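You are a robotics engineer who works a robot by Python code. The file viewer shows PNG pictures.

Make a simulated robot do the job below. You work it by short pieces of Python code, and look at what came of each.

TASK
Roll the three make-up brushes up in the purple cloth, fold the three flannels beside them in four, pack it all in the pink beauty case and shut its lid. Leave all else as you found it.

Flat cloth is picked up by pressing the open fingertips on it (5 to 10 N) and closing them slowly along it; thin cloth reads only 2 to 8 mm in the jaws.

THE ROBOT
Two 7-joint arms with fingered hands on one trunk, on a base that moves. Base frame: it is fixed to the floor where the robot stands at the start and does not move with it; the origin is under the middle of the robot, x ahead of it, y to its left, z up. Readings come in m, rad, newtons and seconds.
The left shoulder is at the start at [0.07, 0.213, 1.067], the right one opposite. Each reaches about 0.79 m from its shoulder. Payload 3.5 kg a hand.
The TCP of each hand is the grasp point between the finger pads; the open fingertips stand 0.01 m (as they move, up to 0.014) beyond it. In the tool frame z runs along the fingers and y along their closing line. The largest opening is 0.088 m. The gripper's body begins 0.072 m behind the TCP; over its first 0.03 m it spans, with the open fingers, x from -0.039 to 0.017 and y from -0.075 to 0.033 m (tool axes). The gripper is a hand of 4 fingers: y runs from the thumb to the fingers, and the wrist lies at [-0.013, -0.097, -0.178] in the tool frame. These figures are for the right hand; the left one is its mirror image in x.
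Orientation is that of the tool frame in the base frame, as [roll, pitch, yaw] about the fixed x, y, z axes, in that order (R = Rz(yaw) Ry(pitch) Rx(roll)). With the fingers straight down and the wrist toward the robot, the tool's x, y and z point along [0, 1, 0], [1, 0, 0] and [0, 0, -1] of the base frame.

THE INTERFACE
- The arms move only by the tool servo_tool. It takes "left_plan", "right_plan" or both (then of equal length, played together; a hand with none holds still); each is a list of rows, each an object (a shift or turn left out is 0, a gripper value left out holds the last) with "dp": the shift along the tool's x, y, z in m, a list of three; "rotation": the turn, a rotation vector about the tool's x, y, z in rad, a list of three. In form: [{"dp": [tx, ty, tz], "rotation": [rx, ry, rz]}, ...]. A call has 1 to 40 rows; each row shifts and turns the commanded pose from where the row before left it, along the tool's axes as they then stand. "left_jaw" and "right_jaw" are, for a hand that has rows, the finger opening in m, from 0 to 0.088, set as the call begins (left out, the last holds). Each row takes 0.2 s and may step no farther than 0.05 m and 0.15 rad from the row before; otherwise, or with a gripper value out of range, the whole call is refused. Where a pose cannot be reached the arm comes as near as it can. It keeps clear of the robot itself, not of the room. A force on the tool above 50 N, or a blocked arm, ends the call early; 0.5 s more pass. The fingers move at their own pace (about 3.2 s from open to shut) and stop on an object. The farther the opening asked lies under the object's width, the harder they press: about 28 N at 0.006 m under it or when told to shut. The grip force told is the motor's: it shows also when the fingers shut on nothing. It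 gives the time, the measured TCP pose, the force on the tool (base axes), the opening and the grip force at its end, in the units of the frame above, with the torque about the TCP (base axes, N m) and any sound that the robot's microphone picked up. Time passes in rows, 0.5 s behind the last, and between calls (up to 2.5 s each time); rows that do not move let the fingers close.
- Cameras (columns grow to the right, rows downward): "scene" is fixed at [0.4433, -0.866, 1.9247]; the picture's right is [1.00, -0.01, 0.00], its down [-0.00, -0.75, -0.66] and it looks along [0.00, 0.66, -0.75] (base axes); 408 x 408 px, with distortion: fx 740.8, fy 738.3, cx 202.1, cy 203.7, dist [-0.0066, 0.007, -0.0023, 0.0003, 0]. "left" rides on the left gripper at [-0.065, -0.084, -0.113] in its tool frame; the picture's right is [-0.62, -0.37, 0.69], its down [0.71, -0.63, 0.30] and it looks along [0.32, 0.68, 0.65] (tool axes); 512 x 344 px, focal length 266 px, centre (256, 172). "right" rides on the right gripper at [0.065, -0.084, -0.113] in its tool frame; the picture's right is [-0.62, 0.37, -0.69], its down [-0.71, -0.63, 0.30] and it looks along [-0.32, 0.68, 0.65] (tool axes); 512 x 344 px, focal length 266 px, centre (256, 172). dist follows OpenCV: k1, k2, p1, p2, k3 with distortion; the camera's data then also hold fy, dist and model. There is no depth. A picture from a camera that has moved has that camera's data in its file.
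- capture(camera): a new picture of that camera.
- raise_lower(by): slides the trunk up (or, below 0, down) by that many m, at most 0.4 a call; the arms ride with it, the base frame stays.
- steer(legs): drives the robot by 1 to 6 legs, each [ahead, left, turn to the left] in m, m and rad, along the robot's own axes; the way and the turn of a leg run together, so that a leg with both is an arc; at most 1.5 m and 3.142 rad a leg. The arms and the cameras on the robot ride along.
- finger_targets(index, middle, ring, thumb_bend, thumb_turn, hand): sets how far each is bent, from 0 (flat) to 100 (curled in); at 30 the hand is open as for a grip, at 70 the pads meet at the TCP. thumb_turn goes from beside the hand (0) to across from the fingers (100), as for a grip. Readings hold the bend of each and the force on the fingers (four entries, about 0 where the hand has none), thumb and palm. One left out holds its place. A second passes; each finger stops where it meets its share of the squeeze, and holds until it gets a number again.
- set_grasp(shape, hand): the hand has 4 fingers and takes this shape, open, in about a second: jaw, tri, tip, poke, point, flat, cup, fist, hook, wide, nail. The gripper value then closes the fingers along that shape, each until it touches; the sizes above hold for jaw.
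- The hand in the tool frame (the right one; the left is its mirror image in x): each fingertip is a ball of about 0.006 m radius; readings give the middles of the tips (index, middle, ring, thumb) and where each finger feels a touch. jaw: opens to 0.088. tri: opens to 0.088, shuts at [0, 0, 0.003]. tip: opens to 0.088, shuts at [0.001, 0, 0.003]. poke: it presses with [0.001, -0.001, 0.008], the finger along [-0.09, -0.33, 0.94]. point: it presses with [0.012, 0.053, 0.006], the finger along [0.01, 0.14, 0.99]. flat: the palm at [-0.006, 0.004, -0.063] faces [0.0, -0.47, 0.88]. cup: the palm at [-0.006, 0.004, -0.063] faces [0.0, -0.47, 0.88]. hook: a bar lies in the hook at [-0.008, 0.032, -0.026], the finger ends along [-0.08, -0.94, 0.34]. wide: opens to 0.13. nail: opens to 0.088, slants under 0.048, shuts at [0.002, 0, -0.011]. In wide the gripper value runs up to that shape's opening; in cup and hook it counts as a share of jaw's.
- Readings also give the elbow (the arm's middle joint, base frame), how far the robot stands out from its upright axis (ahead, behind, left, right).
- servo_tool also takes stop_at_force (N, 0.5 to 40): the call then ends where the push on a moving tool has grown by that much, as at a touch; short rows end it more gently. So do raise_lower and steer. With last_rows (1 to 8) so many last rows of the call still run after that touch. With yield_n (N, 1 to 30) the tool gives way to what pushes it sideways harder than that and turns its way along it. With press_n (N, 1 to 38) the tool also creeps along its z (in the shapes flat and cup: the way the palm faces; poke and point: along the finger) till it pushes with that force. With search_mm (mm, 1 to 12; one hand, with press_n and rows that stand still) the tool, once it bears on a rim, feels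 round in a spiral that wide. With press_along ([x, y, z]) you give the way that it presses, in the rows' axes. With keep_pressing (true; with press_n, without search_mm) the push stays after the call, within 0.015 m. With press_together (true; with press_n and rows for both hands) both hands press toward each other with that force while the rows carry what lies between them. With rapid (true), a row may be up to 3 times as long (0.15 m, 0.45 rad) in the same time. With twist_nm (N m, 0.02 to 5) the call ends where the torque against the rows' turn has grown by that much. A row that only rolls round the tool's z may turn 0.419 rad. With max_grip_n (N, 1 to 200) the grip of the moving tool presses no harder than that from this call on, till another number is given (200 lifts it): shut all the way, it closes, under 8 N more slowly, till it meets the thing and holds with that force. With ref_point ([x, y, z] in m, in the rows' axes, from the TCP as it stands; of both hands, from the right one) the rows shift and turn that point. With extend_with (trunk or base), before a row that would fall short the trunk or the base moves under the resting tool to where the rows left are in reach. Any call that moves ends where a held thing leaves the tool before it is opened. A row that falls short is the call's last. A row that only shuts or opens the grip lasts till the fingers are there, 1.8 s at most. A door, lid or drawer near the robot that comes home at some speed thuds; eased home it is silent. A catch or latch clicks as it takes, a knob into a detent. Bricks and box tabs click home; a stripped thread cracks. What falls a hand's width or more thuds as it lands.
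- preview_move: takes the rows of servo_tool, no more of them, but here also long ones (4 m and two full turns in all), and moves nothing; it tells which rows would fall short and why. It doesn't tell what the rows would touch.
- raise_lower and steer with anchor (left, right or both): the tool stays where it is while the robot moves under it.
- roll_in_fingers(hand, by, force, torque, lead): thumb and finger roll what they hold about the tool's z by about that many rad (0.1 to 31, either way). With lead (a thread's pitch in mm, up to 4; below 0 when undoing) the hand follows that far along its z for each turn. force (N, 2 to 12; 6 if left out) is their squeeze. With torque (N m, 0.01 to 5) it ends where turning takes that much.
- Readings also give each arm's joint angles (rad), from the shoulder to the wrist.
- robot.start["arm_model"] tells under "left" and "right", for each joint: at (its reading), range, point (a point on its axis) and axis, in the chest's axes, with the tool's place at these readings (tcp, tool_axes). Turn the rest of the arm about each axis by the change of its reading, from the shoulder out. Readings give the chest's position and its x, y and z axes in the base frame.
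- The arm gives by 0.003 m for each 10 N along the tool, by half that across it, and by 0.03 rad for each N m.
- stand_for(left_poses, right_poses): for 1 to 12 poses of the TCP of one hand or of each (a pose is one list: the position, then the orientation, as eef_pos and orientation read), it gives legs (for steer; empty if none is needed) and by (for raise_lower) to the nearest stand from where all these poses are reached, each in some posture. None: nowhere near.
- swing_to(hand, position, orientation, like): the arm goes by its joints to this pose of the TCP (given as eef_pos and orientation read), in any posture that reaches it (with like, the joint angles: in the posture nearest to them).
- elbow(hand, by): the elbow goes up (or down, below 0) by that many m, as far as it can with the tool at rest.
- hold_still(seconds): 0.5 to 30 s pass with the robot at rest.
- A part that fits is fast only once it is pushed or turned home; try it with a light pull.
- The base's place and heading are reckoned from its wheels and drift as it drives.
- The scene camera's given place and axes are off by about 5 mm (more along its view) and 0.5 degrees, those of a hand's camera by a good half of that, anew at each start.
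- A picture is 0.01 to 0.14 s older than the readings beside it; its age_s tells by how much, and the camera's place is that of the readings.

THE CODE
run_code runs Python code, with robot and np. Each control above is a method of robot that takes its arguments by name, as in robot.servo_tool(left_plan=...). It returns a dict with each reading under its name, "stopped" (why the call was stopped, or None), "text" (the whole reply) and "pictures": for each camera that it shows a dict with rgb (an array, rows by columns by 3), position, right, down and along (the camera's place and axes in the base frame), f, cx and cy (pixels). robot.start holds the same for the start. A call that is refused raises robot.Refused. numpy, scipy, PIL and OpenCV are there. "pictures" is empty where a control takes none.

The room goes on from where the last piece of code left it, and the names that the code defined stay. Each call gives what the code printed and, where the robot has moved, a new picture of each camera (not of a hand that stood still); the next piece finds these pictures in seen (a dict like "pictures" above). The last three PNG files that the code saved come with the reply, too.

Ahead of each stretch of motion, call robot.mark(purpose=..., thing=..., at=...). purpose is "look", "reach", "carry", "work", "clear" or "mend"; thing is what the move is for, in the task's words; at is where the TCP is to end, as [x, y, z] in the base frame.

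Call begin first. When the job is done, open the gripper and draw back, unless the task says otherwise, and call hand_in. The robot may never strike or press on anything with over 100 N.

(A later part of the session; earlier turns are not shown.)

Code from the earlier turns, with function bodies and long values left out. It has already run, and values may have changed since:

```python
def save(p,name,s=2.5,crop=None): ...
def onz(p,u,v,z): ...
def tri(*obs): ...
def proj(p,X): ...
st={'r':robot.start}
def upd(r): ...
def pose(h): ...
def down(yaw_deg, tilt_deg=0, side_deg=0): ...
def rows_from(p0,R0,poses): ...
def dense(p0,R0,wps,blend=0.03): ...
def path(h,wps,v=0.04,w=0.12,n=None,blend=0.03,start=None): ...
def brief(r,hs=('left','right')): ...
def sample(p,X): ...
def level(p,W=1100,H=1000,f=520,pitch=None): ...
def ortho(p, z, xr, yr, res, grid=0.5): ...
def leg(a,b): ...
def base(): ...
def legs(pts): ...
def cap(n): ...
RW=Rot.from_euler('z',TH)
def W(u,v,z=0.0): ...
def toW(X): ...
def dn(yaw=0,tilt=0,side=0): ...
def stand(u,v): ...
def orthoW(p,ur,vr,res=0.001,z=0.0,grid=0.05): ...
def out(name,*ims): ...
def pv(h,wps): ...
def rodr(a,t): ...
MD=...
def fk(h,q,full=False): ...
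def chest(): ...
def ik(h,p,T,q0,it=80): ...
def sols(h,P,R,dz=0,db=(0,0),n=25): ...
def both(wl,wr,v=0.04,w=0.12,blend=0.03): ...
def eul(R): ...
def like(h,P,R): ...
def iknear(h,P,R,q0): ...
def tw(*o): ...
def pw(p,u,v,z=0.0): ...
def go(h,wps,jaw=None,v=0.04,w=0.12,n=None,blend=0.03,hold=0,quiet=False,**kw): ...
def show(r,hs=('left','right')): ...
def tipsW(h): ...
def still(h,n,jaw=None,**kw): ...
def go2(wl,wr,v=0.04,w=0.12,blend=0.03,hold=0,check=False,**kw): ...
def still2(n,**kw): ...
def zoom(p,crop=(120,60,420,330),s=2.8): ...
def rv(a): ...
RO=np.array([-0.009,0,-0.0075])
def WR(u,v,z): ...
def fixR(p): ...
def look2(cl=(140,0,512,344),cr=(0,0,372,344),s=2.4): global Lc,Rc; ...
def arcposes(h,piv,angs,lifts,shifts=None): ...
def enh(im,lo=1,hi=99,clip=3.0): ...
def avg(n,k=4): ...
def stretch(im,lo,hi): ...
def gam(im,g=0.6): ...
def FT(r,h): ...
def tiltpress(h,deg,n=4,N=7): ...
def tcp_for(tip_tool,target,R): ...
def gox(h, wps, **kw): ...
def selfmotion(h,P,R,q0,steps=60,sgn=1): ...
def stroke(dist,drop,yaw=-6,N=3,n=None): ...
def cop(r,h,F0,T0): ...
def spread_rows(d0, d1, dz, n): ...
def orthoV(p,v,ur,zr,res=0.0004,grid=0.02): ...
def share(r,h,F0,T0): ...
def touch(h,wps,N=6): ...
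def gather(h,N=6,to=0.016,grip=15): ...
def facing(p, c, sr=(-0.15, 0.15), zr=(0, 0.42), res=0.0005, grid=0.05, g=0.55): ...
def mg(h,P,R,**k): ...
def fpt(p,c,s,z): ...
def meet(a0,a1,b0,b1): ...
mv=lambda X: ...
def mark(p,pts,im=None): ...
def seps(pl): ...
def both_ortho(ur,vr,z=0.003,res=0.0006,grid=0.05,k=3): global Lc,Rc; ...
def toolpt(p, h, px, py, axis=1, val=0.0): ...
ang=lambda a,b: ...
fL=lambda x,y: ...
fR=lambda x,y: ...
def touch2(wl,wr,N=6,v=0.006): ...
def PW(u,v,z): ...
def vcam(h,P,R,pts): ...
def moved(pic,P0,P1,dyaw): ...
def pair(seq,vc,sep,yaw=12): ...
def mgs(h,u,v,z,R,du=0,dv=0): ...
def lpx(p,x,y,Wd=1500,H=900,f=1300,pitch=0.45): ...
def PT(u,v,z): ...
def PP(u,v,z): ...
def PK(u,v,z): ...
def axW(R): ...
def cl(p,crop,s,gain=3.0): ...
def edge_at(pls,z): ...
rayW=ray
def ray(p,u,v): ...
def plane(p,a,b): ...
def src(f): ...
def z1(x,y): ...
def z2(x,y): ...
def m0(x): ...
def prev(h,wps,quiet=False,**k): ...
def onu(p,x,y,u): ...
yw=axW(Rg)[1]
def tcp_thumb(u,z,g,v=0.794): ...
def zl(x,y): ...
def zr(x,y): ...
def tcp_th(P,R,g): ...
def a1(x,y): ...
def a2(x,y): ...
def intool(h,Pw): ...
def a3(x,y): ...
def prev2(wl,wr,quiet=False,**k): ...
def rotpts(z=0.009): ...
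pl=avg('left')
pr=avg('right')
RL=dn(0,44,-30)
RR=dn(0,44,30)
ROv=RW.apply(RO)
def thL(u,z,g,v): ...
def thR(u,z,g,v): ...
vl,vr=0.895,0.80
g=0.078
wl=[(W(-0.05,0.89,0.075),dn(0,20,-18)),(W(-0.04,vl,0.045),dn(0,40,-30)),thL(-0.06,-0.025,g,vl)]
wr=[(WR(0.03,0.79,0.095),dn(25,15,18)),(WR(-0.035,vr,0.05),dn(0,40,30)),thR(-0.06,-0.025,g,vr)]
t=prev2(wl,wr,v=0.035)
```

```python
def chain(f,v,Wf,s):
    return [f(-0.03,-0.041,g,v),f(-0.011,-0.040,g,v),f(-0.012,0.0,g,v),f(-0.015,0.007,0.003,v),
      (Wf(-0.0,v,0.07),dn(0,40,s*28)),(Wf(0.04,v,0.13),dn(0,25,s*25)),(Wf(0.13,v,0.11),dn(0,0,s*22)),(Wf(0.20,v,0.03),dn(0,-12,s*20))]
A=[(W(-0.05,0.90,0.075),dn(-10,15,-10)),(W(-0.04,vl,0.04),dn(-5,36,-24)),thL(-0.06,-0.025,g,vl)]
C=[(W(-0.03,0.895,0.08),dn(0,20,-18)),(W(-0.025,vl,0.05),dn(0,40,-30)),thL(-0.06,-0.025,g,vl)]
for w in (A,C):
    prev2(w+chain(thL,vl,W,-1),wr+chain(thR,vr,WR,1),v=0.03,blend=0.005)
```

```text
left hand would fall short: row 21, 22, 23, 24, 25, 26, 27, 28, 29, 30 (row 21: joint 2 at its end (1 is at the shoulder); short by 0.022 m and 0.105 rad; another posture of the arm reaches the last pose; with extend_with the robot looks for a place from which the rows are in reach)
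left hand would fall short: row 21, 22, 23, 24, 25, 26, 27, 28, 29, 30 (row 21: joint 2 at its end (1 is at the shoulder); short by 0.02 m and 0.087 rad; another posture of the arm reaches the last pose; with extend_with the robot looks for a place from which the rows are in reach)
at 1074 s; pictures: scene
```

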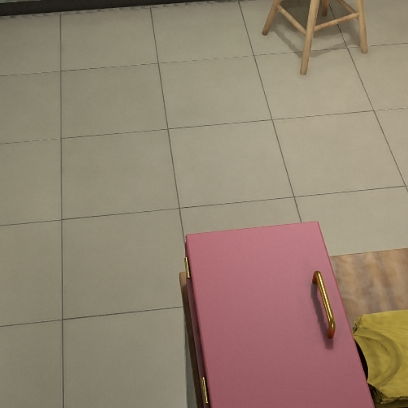

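```python
def chain2(f,v,Wf,s,sd=(30,30,30,30),yaw=0,uf=0.16):
    return [f(-0.03,-0.041,g,v),f(-0.011,-0.040,g,v),f(-0.012,0.0,g,v),f(-0.015,0.007,0.003,v),
      (Wf(-0.0,v,0.07),dn(s*yaw*.3,40,s*sd[0])),(Wf(0.02,v,0.15),dn(s*yaw,25,s*sd[1])),(Wf(0.09,v,0.11),dn(s*yaw,0,s*sd[2])),(Wf(uf,v,0.03),dn(s*yaw,-12,s*sd[3]))]
for w,nm in ((A,'A'),(C,'C')):
  for sd,yaw in (((30,30,30,30),0),((30,30,30,30),10),((32,35,35,35),0),((28,25,20,15),15)):
    print(nm,sd,yaw,end=' ');t=prev2(w+chain2(thL,vl,W,-1,sd,yaw),wr+chain2(thR,vr,WR,1,sd,yaw),v=0.03,blend=0.005,quiet=True);print(t[:200])
print(toW(st['r']['left_elbow']),toW(st['r']['right_elbow']),st['r']['right_joint angles'])
```

```text
A (30, 30, 30, 30) 0 left hand would fall short: row 22, 23, 24, 25, 26, 27, 28, 29, 30, 31 (row 22: joint 2, 5 at its end (1 is at the shoulder); short by 0.012 m and 0.07 rad; another posture of the arm reaches the last
A (30, 30, 30, 30) 10 left hand would fall short: row 21, 22, 23, 24, 25, 26, 27, 28, 29, 30, 31 (row 21: the arm would meet the robot's body; short by 0.014 m and 0.052 rad; another posture of the arm reaches the last pos
A (32, 35, 35, 35) 0 left hand would fall short: row 22, 23, 24, 25, 26, 27, 28, 29, 30, 31 (row 22: joint 2 at its end (1 is at the shoulder); short by 0.013 m and 0.087 rad; another posture of the arm reaches the last p
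A (28, 25, 20, 15) 15 left hand would fall short: row 21, 22, 23, 24, 25, 26, 27, 28, 29, 30, 31 (row 21: joint 2, 5 at its end (1 is at the shoulder); short by 0.018 m and 0.07 rad; another posture of the arm reaches the 
C (30, 30, 30, 30) 0 left hand would fall short: row 22, 23, 24, 25, 26, 27, 28, 29, 30, 31 (row 22: joint 2 at its end (1 is at the shoulder); short by 0.015 m and 0.07 rad; another posture of the arm reaches the last po
C (30, 30, 30, 30) 10 left hand would fall short: row 21, 22, 23, 24, 25, 26, 27, 28, 29, 30, 31 (row 21: the arm would meet the robot's body; short by 0.007 m and 0.017 rad; another posture of the arm reaches the last pos
C (32, 35, 35, 35) 0 left hand would fall short: row 22, 23, 24, 25, 26, 27, 28, 29, 30, 31 (row 22: the arm would meet the robot's body; short by 0.014 m and 0.052 rad; another posture of the arm reaches the last pose; w
C (28, 25, 20, 15) 15 left hand would fall short: row 21, 22, 23, 24, 25, 26, 27, 28, 29, 30, 31 (row 21: the arm would meet the robot's body; short by 0.013 m and 0.052 rad; another posture of the arm reaches the last pos
[-0.0796  1.0372  0.421 ] [-0.0791  0.642   0.4649] [1.763, 0.031, 0.485, 1.227, -0.051, -0.283, -1.11]
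at 1074 s; pictures: scene
```

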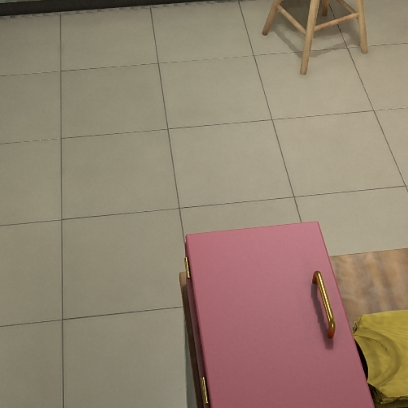

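```python
keys={'now':pose('left'),'pre':thL(-0.06,-0.025,g,vl),'grasp':thL(-0.015,0.007,0.003,vl),'l1':(W(0,vl,0.07),dn(0,40,-30)),'top':(W(0.02,vl,0.15),dn(0,25,-30)),'mid':(W(0.09,vl,0.11),dn(0,0,-30)),'end':(W(0.16,vl,0.03),dn(0,-12,-30))}
for k,(P,R) in keys.items():
    s=sols('left',P,R,n=40);print(k,len(s))
    s2=sorted([x for x in s if x[0]>0.08],key=lambda x:x[1][0])
    for x in s2[::max(1,len(s2)//6)]: print('   ',round(x[0],2),x[1].round(2))
```

```text
now 32
    0.26 [ 0.38  0.23  2.19  2.03  0.27  1.75 -1.89]
    0.22 [ 0.73  0.31  1.62  2.   -0.84  1.78 -2.42]
    0.17 [ 1.7  -0.07  1.03  1.95  1.29  0.6   0.52]
    0.18 [ 1.71 -0.08  1.02  1.95  1.28  0.6   0.53]
    0.24 [ 1.75 -0.11  0.97  1.96  1.23  0.57  0.55]
    0.11 [ 1.95 -0.29  0.76  1.99  0.95  0.46  0.67]
pre 26
    0.6 [ 0.13  0.57  1.81  1.63 -0.87 -0.01 -2.25]
    0.28 [ 0.43  0.56  1.32  1.57 -1.19  0.17 -2.08]
    0.27 [ 0.44  0.56  1.31  1.57 -1.2   0.18 -2.07]
    0.19 [ 0.52  0.54  1.17  1.55 -1.28  0.24 -2.03]
    0.1 [ 0.6   0.5   1.02  1.52 -1.37  0.32 -1.98]
    0.09 [ 1.25 -0.26  0.1   1.67  0.57  1.92  0.71]
    0.1 [ 1.27 -0.29  0.05  1.68  0.44  1.91  0.64]
    0.1 [ 1.27 -0.29  0.04  1.68  0.42  1.9   0.63]
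grasp 15
    0.19 [ 0.6   0.52  1.12  1.53 -1.28  0.29 -1.98]
    0.15 [ 0.63  0.51  1.06  1.52 -1.32  0.32 -1.96]
    0.15 [ 0.63  0.51  1.05  1.52 -1.32  0.33 -1.96]
    0.12 [ 1.27 -0.23  0.16  1.64  0.75  1.89  0.86]
    0.08 [ 1.31 -0.32  0.    1.68  0.35  1.85  0.62]
l1 20
    0.64 [ 0.3   0.68  1.75  1.9  -0.83  0.28 -2.25]
    0.57 [ 0.38  0.69  1.63  1.89 -0.9   0.31 -2.22]
    0.28 [ 0.71  0.65  1.16  1.85 -1.18  0.44 -2.08]
    0.21 [ 0.78  0.62  1.05  1.84 -1.25  0.48 -2.05]
    0.21 [ 0.79  0.62  1.04  1.84 -1.26  0.48 -2.05]
    0.19 [ 0.81  0.61  1.02  1.84 -1.27  0.49 -2.04]
    0.15 [ 0.85  0.59  0.95  1.83 -1.31  0.51 -2.03]
    0.13 [ 0.87  0.58  0.92  1.82 -1.34  0.53 -2.02]
    0.11 [ 0.88  0.57  0.89  1.82 -1.35  0.54 -2.01]
    0.09 [ 1.4  -0.05  0.45  1.84  1.26  1.92  1.09]
    0.13 [ 1.45 -0.11  0.37  1.87  1.07  1.88  1.01]
top 22
    0.41 [ 0.41  0.77  2.06  2.2  -0.29  0.82 -1.93]
    0.42 [ 0.89  0.85  1.45  2.19 -0.55  0.85 -1.74]
    0.43 [ 1.18  0.8   1.1   2.19 -0.69  0.88 -1.62]
    0.43 [ 1.32  0.74  0.91  2.18 -0.78  0.91 -1.55]
    0.45 [ 1.6   0.53  0.51  2.17 -1.    0.97 -1.37]
    0.45 [ 1.62  0.5   0.48  2.17 -1.01  0.98 -1.35]
    0.38 [ 1.67  0.42  0.38  2.16 -1.08  1.01 -1.29]
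    0.19 [ 1.78  0.15  0.12  2.15 -1.27  1.09 -1.12]
mid 26
    0.79 [ 1.07  0.69  1.78  1.76  0.62  0.58 -0.82]
    0.83 [ 1.57  0.6   1.05  1.78  0.31  0.47 -0.47]
    0.83 [ 1.75  0.48  0.76  1.78  0.15  0.44 -0.3 ]
    0.83 [ 1.79  0.44  0.7   1.79  0.11  0.44 -0.27]
    0.64 [ 1.92  0.24  0.41  1.79 -0.09  0.44 -0.06]
    0.48 [ 1.98  0.08  0.24  1.78 -0.23  0.45  0.08]
    0.16 [ 2.01 -0.24 -0.09  1.77 -0.49  0.52  0.36]
end 34
    0.65 [ 1.03  0.34  1.92  0.98  0.74  0.26 -1.09]
    0.76 [ 1.16  0.36  1.61  1.01  0.63  0.13 -0.87]
    0.68 [ 1.45  0.28  0.91  1.08  0.26 -0.06 -0.35]
    0.58 [ 1.55  0.18  0.6   1.09  0.06 -0.09 -0.1 ]
    0.11 [ 1.58 -0.29 -0.44  1.01 -0.62  0.12  0.8 ]
    0.48 [ 1.6   0.08  0.36  1.09 -0.12 -0.08  0.11]
    0.36 [ 1.63 -0.04  0.11  1.08 -0.29 -0.05  0.34]
at 1074 s; pictures: none, as the robot has not moved
```

```python
cands={}
for nm,(u1,z1,s1,t1) in {'1':(-0.02,0.09,-30,0),'2':(0.0,0.10,-35,0),'3':(-0.03,0.085,-38,5),'4':(0.01,0.09,-30,8),'5':(-0.04,0.085,-35,-3)}.items():
    w=[(W(u1,0.90,z1),dn(0,t1,s1)),(W(-0.025,vl,0.07),dn(0,30,min(s1,-33))),(W(-0.033,vl,0.035),dn(0,42,-30)),thL(-0.06,-0.025,g,vl)]
    cands[nm]=w
    t=prev('left',w+chain2(thL,vl,W,-1),v=0.035,w=0.14,blend=0.005,quiet=True);print(nm,t[:200])
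t=prev('right',wr+chain2(thR,vr,WR,1),v=0.035,w=0.14,blend=0.005)
```

```text
1 every row is in reach
2 every row is in reach
3 every row is in reach
4 every row is in reach
5 every row is in reach
27 every row is in reach
at 1074 s; pictures: scene
```

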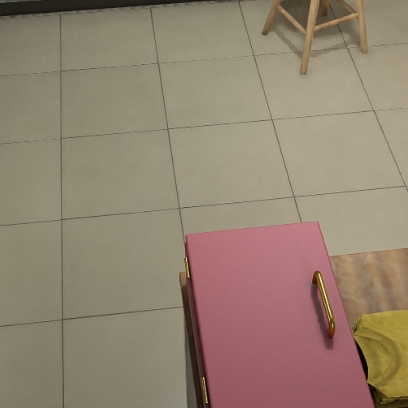

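```python
wl=cands['5']
t=prev2(wl+chain2(thL,vl,W,-1),wr+chain2(thR,vr,WR,1),v=0.035,w=0.14,blend=0.005)
t=prev2(wl,wr,v=0.035,blend=0.015)
print(seps(both(wl,wr,0.035,blend=0.015)))
if 'every row' in t:
    robot.mark(purpose='reach',thing='orange flannel',at=list(wl[-1][0]))
    go2(wl,wr,v=0.035,blend=0.015,left_jaw=g,right_jaw=g,hold=1)
    pl2=avg('left');pr2=avg('right')
    out('a.png',zoom(pl2,(0,0,512,344),1.9),zoom(pr2,(0,0,512,344),1.9))
    print(tipsW('left'),tipsW('right')-RO)
```

```text
every row is in reach
every row is in reach
[0.169 0.158 0.147 0.138 0.134 0.133 0.13  0.125 0.115 0.107 0.101 0.097 0.095 0.095 0.095]
t 1077.3 stopped: None
  left [-0.0266  0.8957  0.0053] F [ 0.   0.2 -1.8] gap 0.0791 grip 0.0 ff [0.1, 0.0, 0.1, 0.0, 0.1, 0.0] q [ 0.53  0.53  1.15  1.55 -1.3   0.25 -2.02]
  right [-0.0354  0.801  -0.002 ] F [0.4 1.  1.2] gap 0.0778 grip 0.0 ff [0.0, 0.0, 0.0, 0.0, 0.0, 0.0] q [ 0.54  0.52  1.07  1.52 -1.36  0.26 -1.99]
[[ 0.0054  0.8888  0.0353]
 [ 0.0102  0.9011  0.0312]
 [ 0.0136  0.9152  0.0283]
 [-0.0579  0.8944 -0.029 ]] [[ 0.0061  0.8066  0.0364]
 [ 0.0113  0.7934  0.0312]
 [ 0.0148  0.7802  0.028 ]
 [-0.0579  0.803  -0.0275]]
at 1077 s; pictures: scene, right, left, a.png
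```

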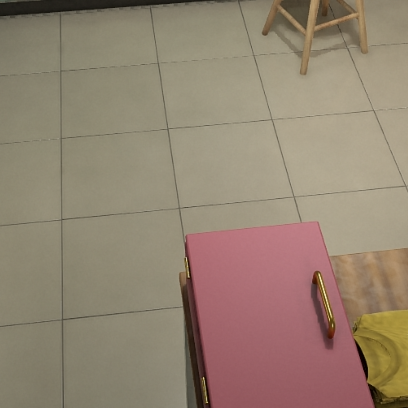

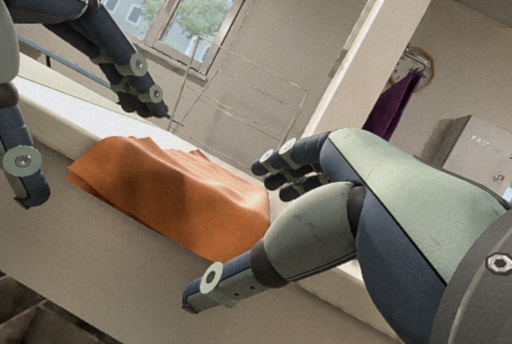

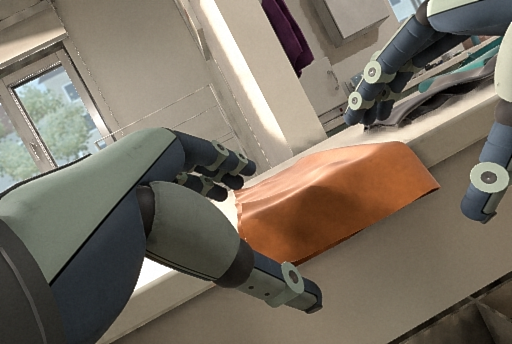

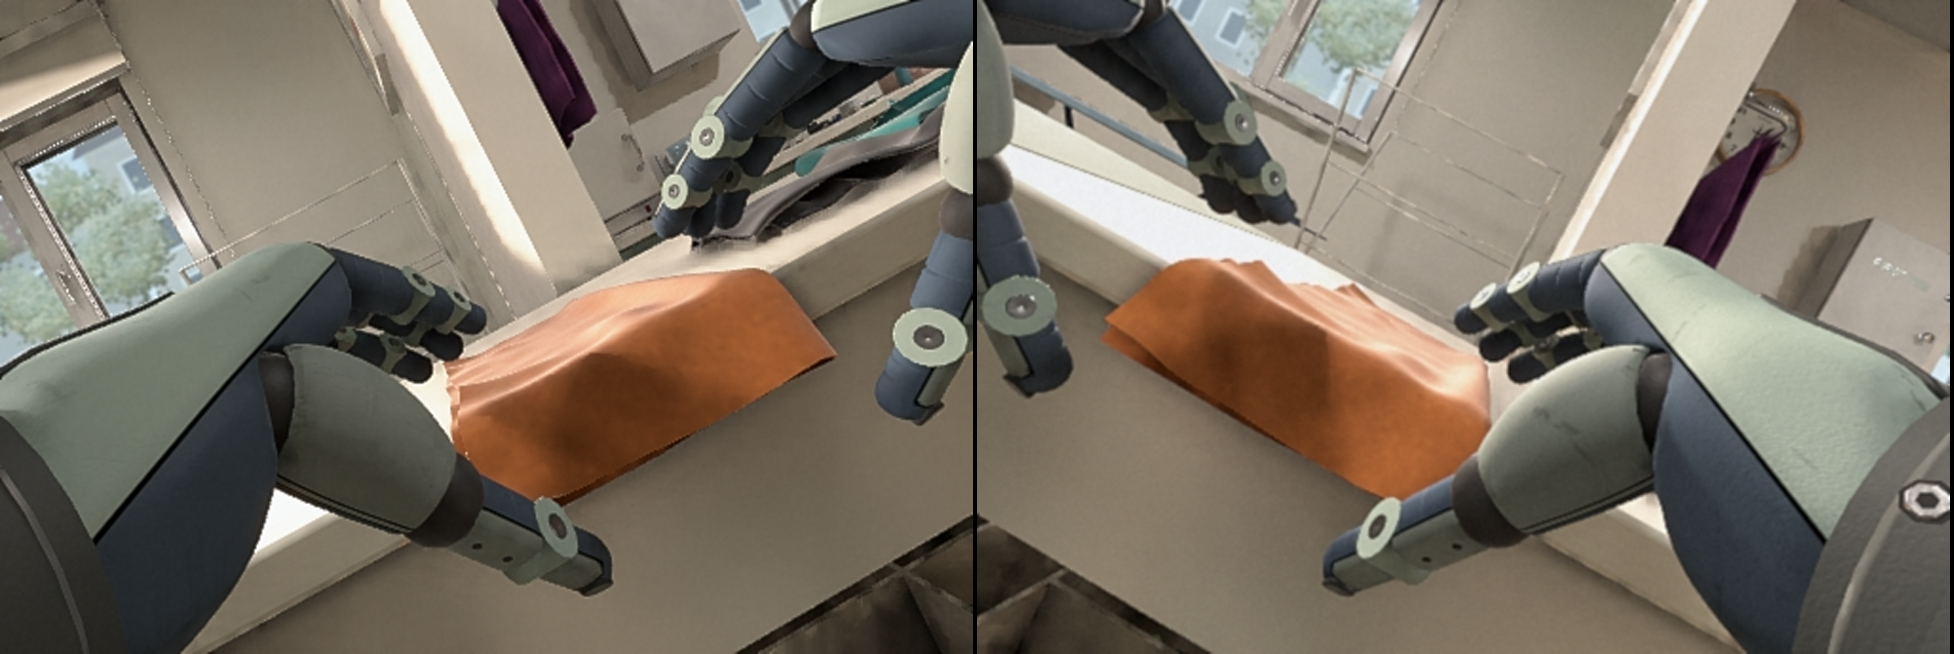

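```python
print('right corner',tw((pl2,439.5,186.5),(pl,386,164)))
print('left corner',tw((pr2,67.5,169),(pl,283,251)))
for u in (-0.02,-0.025,-0.03): print(u,onu(pl2,439.5,186.5,u),onu(pr2,67.5,169,u),onu(pr2,66.5,177,u))
out('a.png',zoom(pl,(250,120,410,270),5),zoom(pr2,(40,120,200,270),5))
```

```text
right corner (array([-0.0132,  0.7853, -0.0331]), [0.0015, 0.0015])
left corner (array([-0.0189,  0.9108, -0.0196]), [0.0022, 0.0022])
-0.02 [-0.02    0.7915 -0.0293] [-0.02    0.9127 -0.019 ] [-0.02    0.911  -0.0238]
-0.025 [-0.025   0.7948 -0.0271] [-0.025   0.9091 -0.0171] [-0.025   0.9075 -0.0217]
-0.03 [-0.03    0.7982 -0.0249] [-0.03    0.9055 -0.0152] [-0.03    0.904  -0.0196]
at 1077 s; pictures: a.png
```

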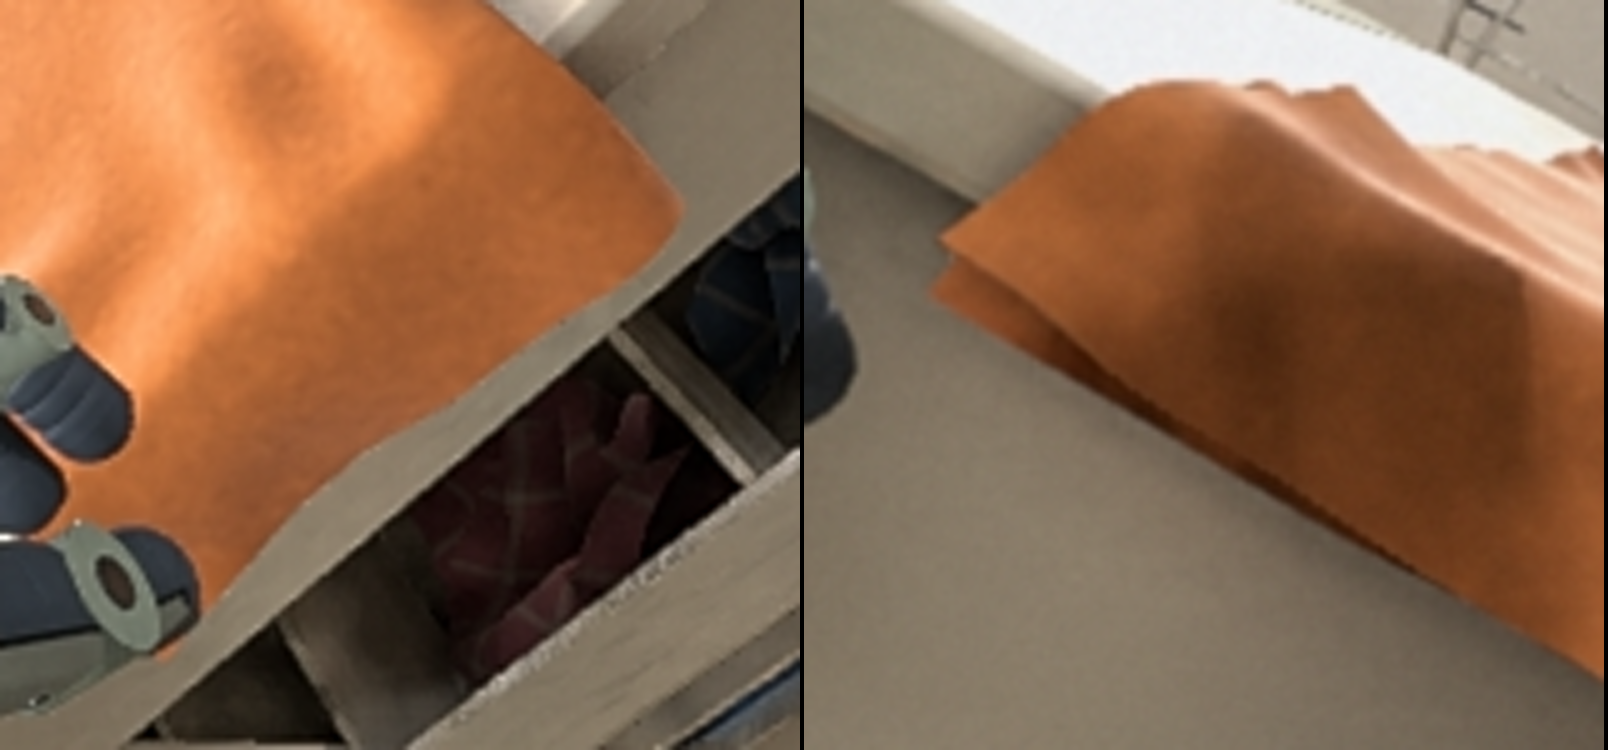

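```python
def TL(u,z,g,v,t=44): R=dn(0,t,-30);return (tcp_th((u,v,z),R,g),R)
def TR(u,z,g,v,t=44): R=dn(0,t,30);return (tcp_th((u,v,z),R,g)+ROv,R)
g=0.088
seq=[(-0.036,-0.046,49),(-0.008,-0.048,50),(-0.011,-0.028,48),(-0.014,-0.001,44)]
wl=[TL(u,z,g,vl,t) for u,z,t in seq];wr=[TR(u,z,g,vr,t) for u,z,t in seq]
t=prev2(wl,wr,v=0.005,blend=0.005)
if 'every row' in t:
    robot.mark(purpose='reach',thing='orange flannel',at=list(wl[-1][0]))
    go2(wl[:2],wr[:2],v=0.007,blend=0.005,left_jaw=g,right_jaw=g,stop_at_force=6)
    pl2=avg('left');pr2=avg('right')
    out('a.png',zoom(pl2,(180,80,480,344),3),zoom(pr2,(30,80,330,344),3))
    print(tipsW('left'),tipsW('right')-RO)
```

```text
every row is in reach
t 1080.1 stopped: None
  left [ 0.0246  0.895  -0.0093] F [ 0.1  0.5 -2. ] gap 0.0821 grip 0.0 ff [0.0, 0.0, 0.0, 0.1, 0.1, 0.0] q [ 0.51  0.43  1.27  1.23 -1.23  0.12 -1.88]
  right [ 0.0153  0.7997 -0.0174] F [0.4 0.9 1. ] gap 0.0875 grip 0.0 ff [0.0, 0.1, 0.0, 0.1, 0.1, 0.0] q [ 0.48  0.43  1.26  1.2  -1.25  0.1  -1.87]
[[ 0.0562  0.8887  0.0269]
 [ 0.0633  0.9014  0.0236]
 [ 0.0662  0.9155  0.0216]
 [-0.0067  0.8945 -0.0491]] [[ 0.0557  0.8045  0.0296]
 [ 0.0608  0.7928  0.0229]
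 [ 0.0654  0.7797  0.0209]
 [-0.0073  0.7999 -0.0489]]
at 1080 s; pictures: scene, right, left, a.png
```

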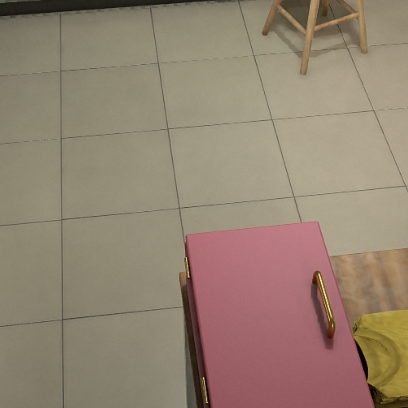

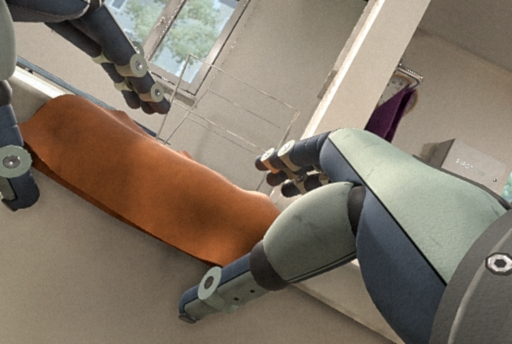

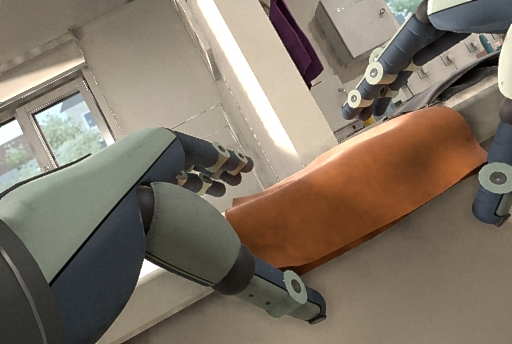

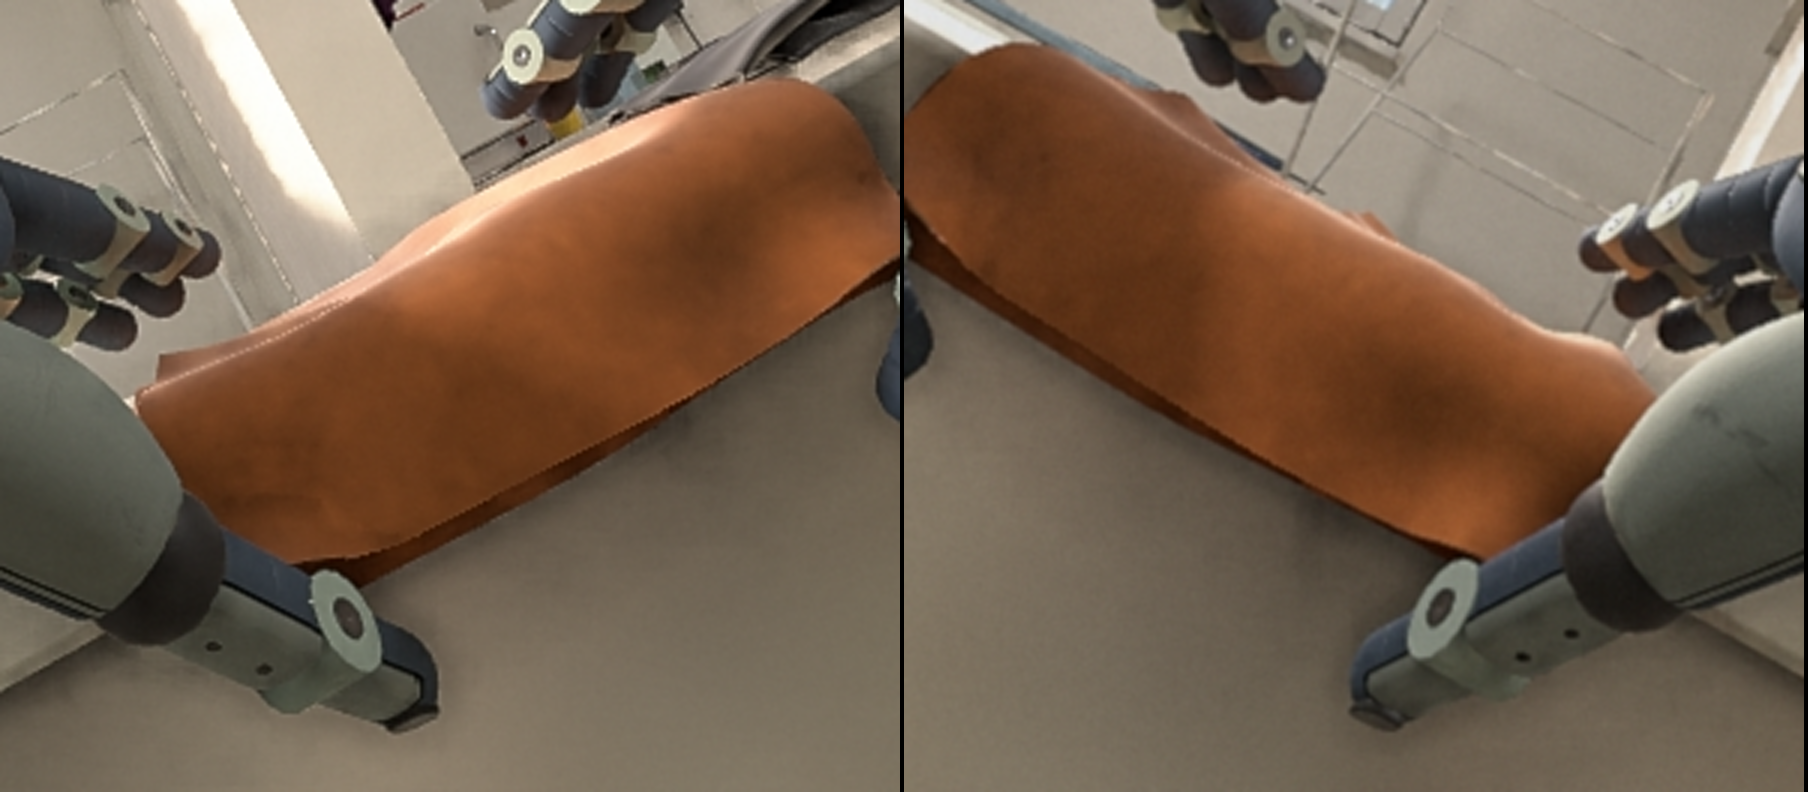

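```python
seq=[(-0.013,-0.028,48),(-0.015,-0.001,44)]
wl=[TL(u,z,g,vl,t) for u,z,t in seq];wr=[TR(u,z,g,vr,t) for u,z,t in seq]
go2(wl,wr,v=0.007,blend=0.005,stop_at_force=6)
pl2=avg('left');pr2=avg('right')
out('a.png',zoom(pl2,(180,80,512,344),2.8),zoom(pr2,(0,80,330,344),2.8))
print(tipsW('left'),tipsW('right')-RO)
```

```text
t 1082.4 stopped: None
  left [0.02   0.8954 0.0332] F [-0.   0.5 -2.2] gap 0.0821 grip 0.1 ff [0.1, 0.0, 0.1, 0.0, 0.1, 0.0] q [ 0.62  0.57  1.23  1.6  -1.16  0.3  -1.99]
  right [0.0118 0.7993 0.0265] F [0.4 0.8 0.9] gap 0.0875 grip 0.0 ff [0.1, 0.0, 0.0, 0.1, 0.1, 0.1] q [ 0.58  0.59  1.25  1.6  -1.17  0.27 -2.01]
[[ 0.0552  0.8891  0.066 ]
 [ 0.0619  0.9018  0.0619]
 [ 0.0646  0.916   0.0596]
 [-0.0152  0.8948 -0.0032]] [[ 0.0563  0.8041  0.0698]
 [ 0.0606  0.7923  0.0626]
 [ 0.0649  0.7792  0.0602]
 [-0.0149  0.7995 -0.0013]]
at 1083 s; pictures: scene, right, left, a.png
```

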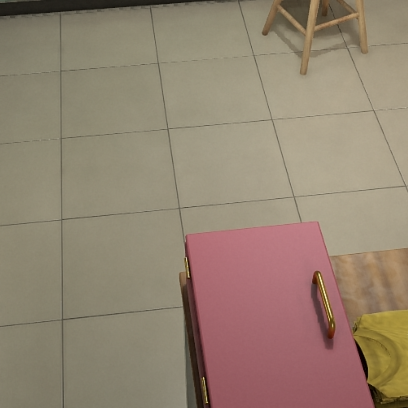

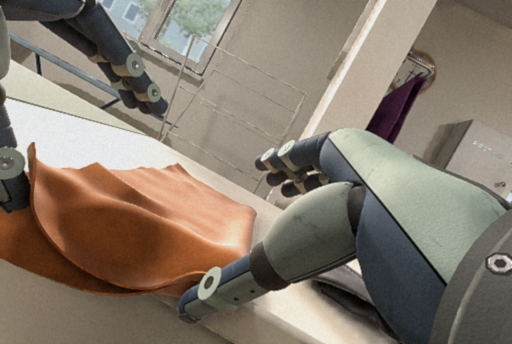

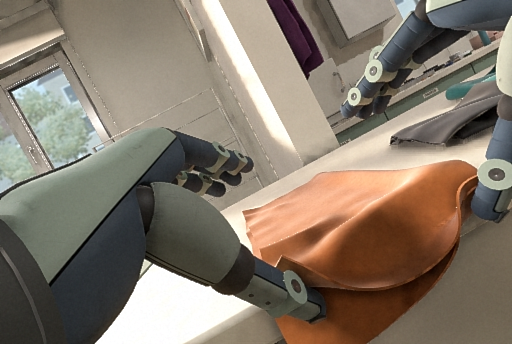

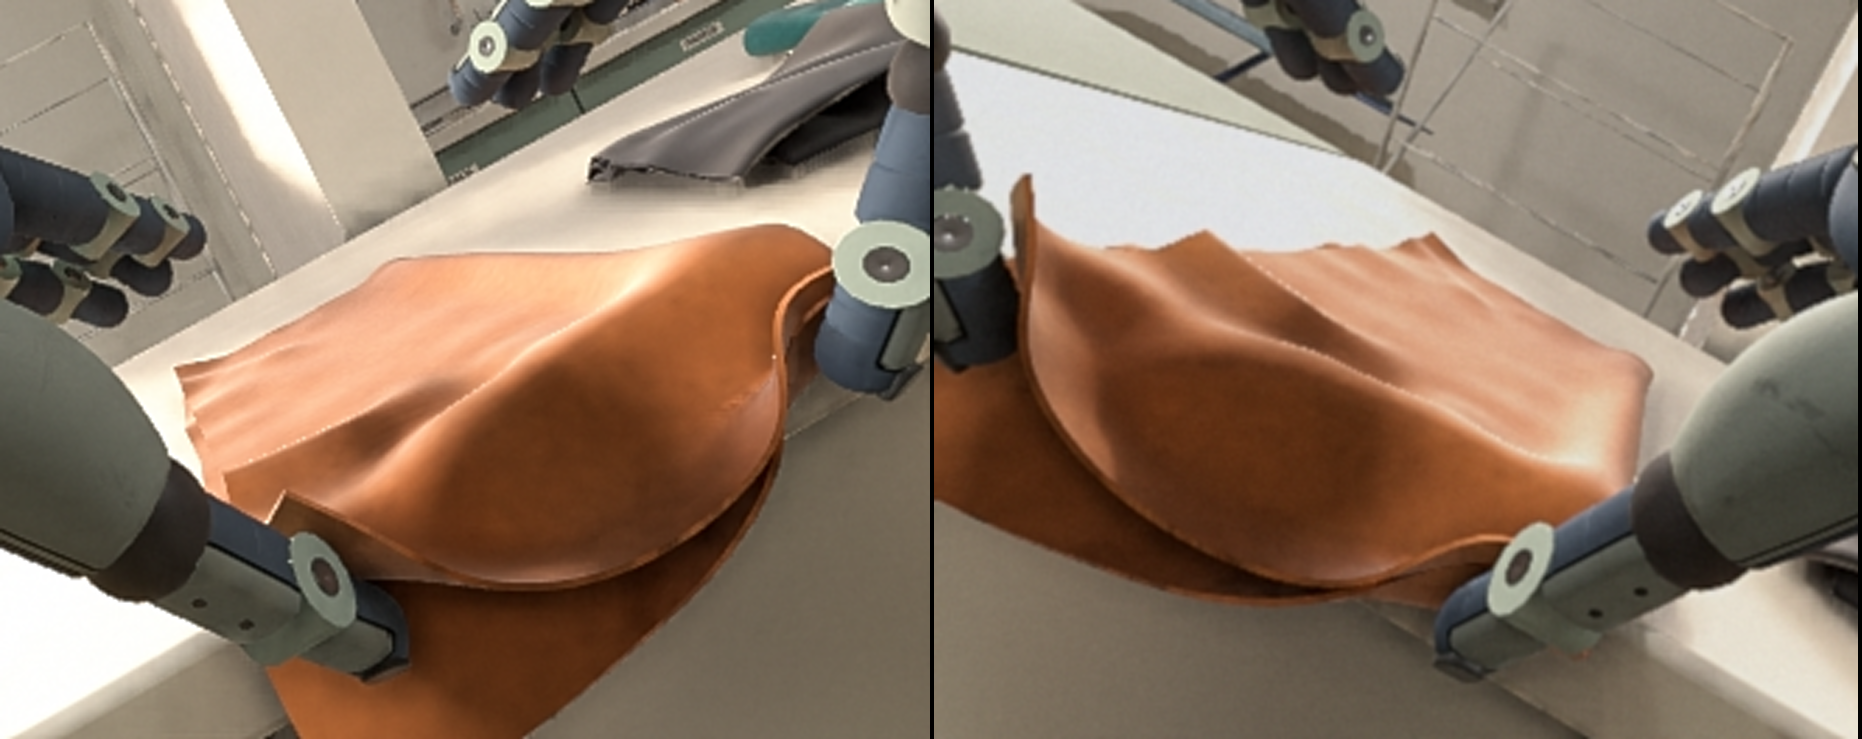

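```python
wl1=[TL(-0.04,-0.008,g,vl,50),TL(-0.052,-0.025,g,vl,56)]
wl2=[TL(-0.05,-0.046,g,vl,64)]
wl3=[TL(-0.004,-0.05,g,vl,64),TL(-0.014,-0.036,g,vl,60),TL(-0.022,-0.02,g,vl,54),TL(-0.022,0.0,g,vl,46)]
t=prev('left',wl1+wl2+wl3+[TL(-0.015,0.007,0.003,vl)]+chain2(thL,vl,W,-1)[4:],v=0.02,blend=0.005)
if 'every row' in t:
    robot.mark(purpose='mend',thing='orange flannel',at=list(wl2[-1][0]))
    r=upd(robot.servo_tool(left_plan=path('left',wl1,n=9,blend=0.01),right_plan=path('right',[TR(-0.019,0.001,0.035,vr)],n=9),right_jaw=0.035,max_grip_n=11));show(r)
    r=upd(robot.servo_tool(left_plan=path('left',wl2,n=7)+[{'dp':[0,0,0]}]*4,right_plan=path('right',[TR(-0.017,0.007,0.003,vr)],n=7)+[{'dp':[0,0,0]}]*4,right_jaw=0,max_grip_n=11));show(r)
    pl2=avg('left');pr2=avg('right')
    out('a.png',zoom(pl2,(180,80,512,344),2.8),zoom(pr2,(0,80,330,344),2.8))
    print(tipsW('left'),tipsW('right')-RO)
```

```text
28 every row is in reach
t 1084.9 stopped: None
  left [-0.0236  0.8945  0.0167] F [ 0.4  0.6 -1.8] gap 0.0821 grip 0.0 ff [0.1, 0.1, 0.0, 0.0, 0.0, 0.0] q [ 0.35  0.48  1.39  1.4  -1.29 -0.06 -2.1 ]
  right [-0.0103  0.8002  0.0093] F [0.8 1.  0.8] gap 0.0351 grip 0.1 ff [0.1, 0.0, 0.1, 0.1, 0.0, 0.1] q [ 0.52  0.56  1.23  1.55 -1.23  0.23 -2.01]
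t 1087.2 stopped: None
  left [-0.0284  0.8951 -0.0002] F [ 0.2  0.8 -2.2] gap 0.0821 grip 0.1 ff [0.0, 0.0, 0.0, 0.1, 0.0, 0.0] q [ 0.18  0.36  1.65  1.13 -1.25 -0.38 -2.08]
  right [-0.0215  0.7995  0.0047] F [0.5 0.8 1.1] gap 0.0 grip 10.8 ff [0.0, 0.0, 0.0, 0.0, 0.0, 0.0] q [ 0.5   0.56  1.22  1.55 -1.25  0.21 -2.02]
[[-0.0064  0.8889  0.0426]
 [ 0.0014  0.9016  0.041 ]
 [ 0.0047  0.9157  0.0397]
 [-0.0493  0.8945 -0.0463]] [[-0.0126  0.8081  0.0133]
 [-0.0034  0.7953  0.008 ]
 [-0.0049  0.7798  0.0024]
 [-0.0177  0.8035  0.005 ]]
at 1087 s; pictures: scene, right, left, a.png
```

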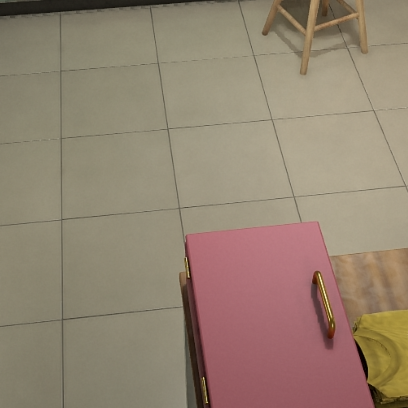

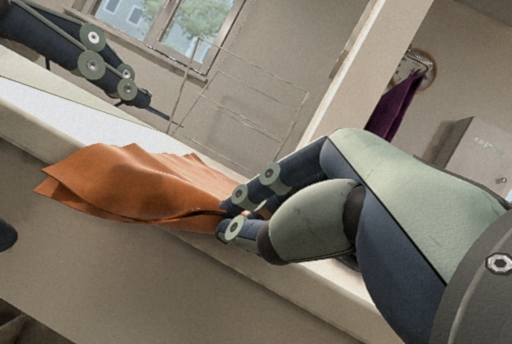

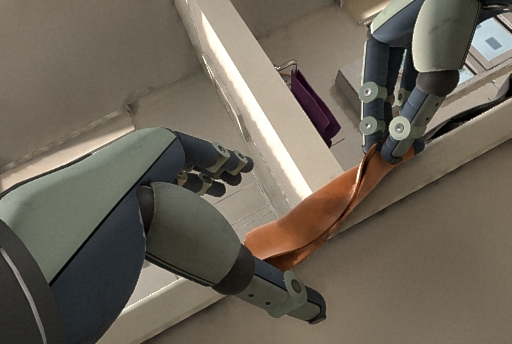

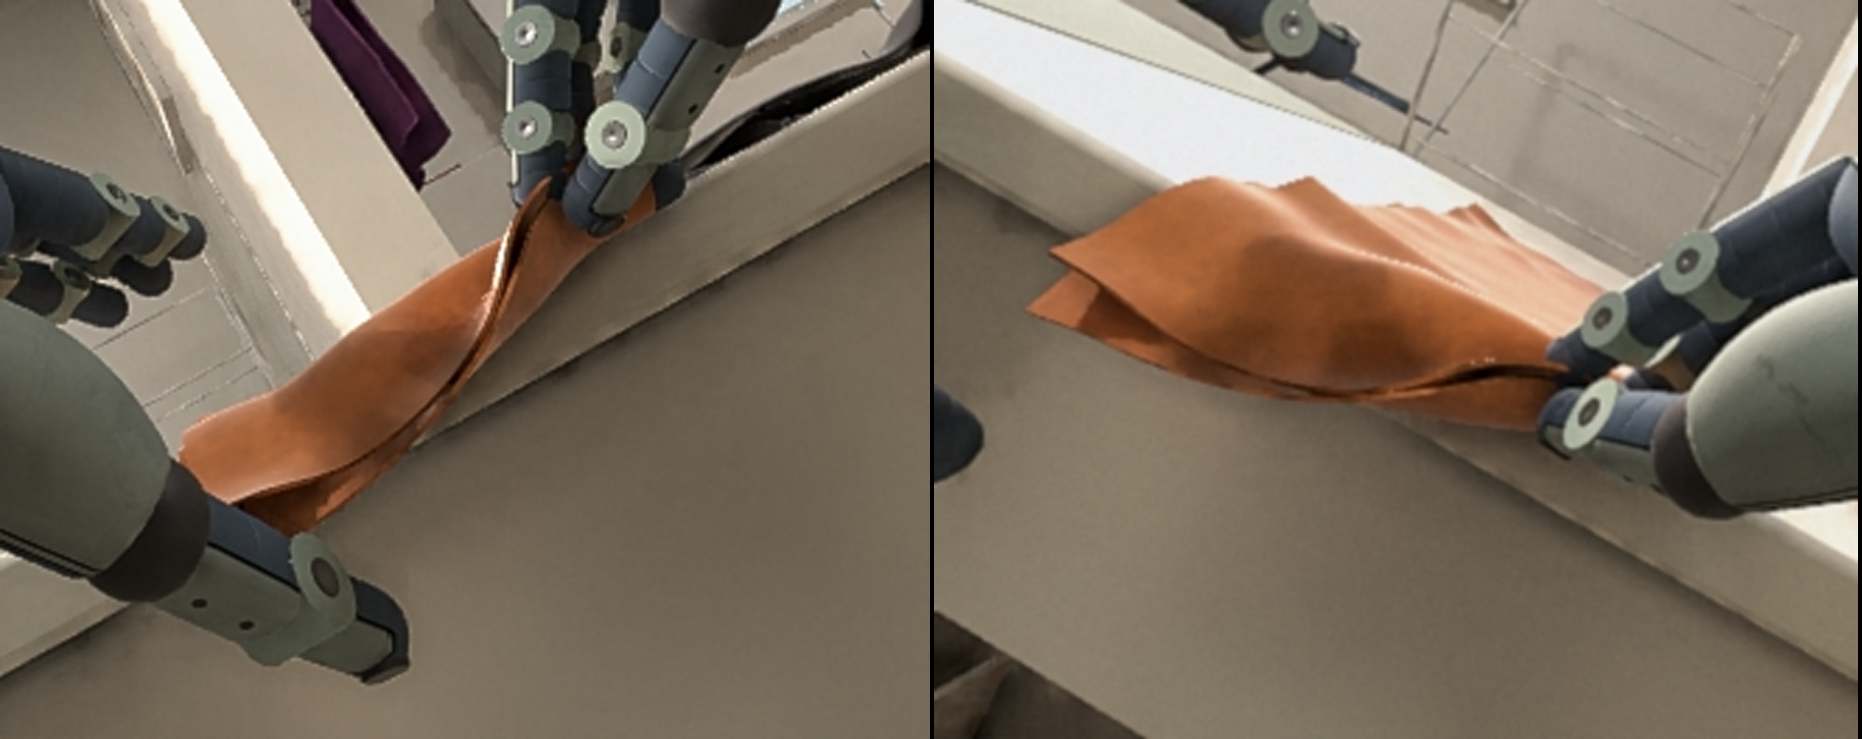

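```python
def onv(p,x,y,v):
    o,d=rayW(p,x,y); return (o+d*(v-o[1])/d[1]).round(4)
for v in (0.905,0.911,0.917): print(v,onv(pr2,41.5,169.5,v),onv(pr2,34,190.5,v))
print(tw((pr2,75,208),(pl2,298,263)))
out('a.png',zoom(pl2,(330,110,450,200),7),zoom(pr2,(190,170,310,260),7))
```

```text
0.905 [-0.0322  0.905  -0.0094] [-0.0307  0.905  -0.022 ]
0.911 [-0.0249  0.911  -0.0126] [-0.0233  0.911  -0.026 ]
0.917 [-0.0175  0.917  -0.0158] [-0.0158  0.917  -0.0299]
(array([-0.012 ,  0.8918, -0.0297]), [0.0007, 0.0007])
at 1087 s; pictures: a.png
```

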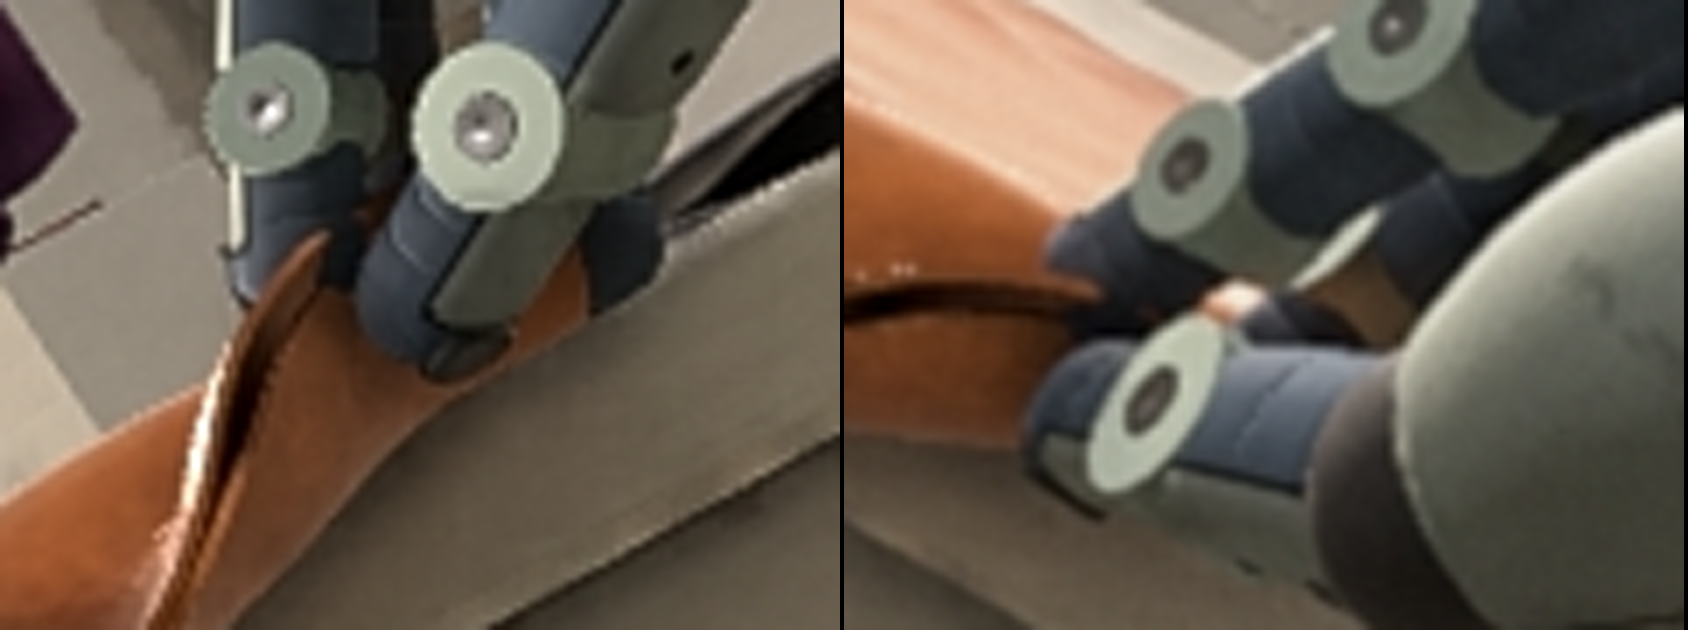

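```python
vl=0.896
wl3=[TL(-0.025,-0.046,g,vl,65),TL(0.002,-0.049,g,vl,65),TL(-0.006,-0.038,g,vl,65),TL(-0.013,-0.024,g,vl,62),TL(-0.014,-0.011,g,vl,57),TL(-0.013,-0.001,g,vl,52)]
t=prev('left',wl3,v=0.007,blend=0.003)
if 'every row' in t:
    go('left',wl3,v=0.007,blend=0.003,stop_at_force=6)
    pl2=avg('left');pr2=avg('right')
    out('a.png',zoom(pl2,(180,80,512,344),2.8),zoom(pr2,(0,80,330,344),2.8))
    print(tipsW('left'))
```

```text
16 every row is in reach
t 1091.8 stopped: None
  left [0.0182 0.896  0.0374] F [ 0.2  0.4 -2.2] gap 0.0821 grip 0.1 ff [0.0, 0.0, 0.0, 0.0, 0.0, 0.0] q [ 0.34  0.55  1.61  1.54 -1.03 -0.01 -2.17]
[[ 0.0484  0.8896  0.0749]
 [ 0.0557  0.9022  0.0718]
 [ 0.0586  0.9164  0.07  ]
 [-0.0114  0.8956 -0.0036]]
at 1092 s; pictures: scene, left, a.png
```

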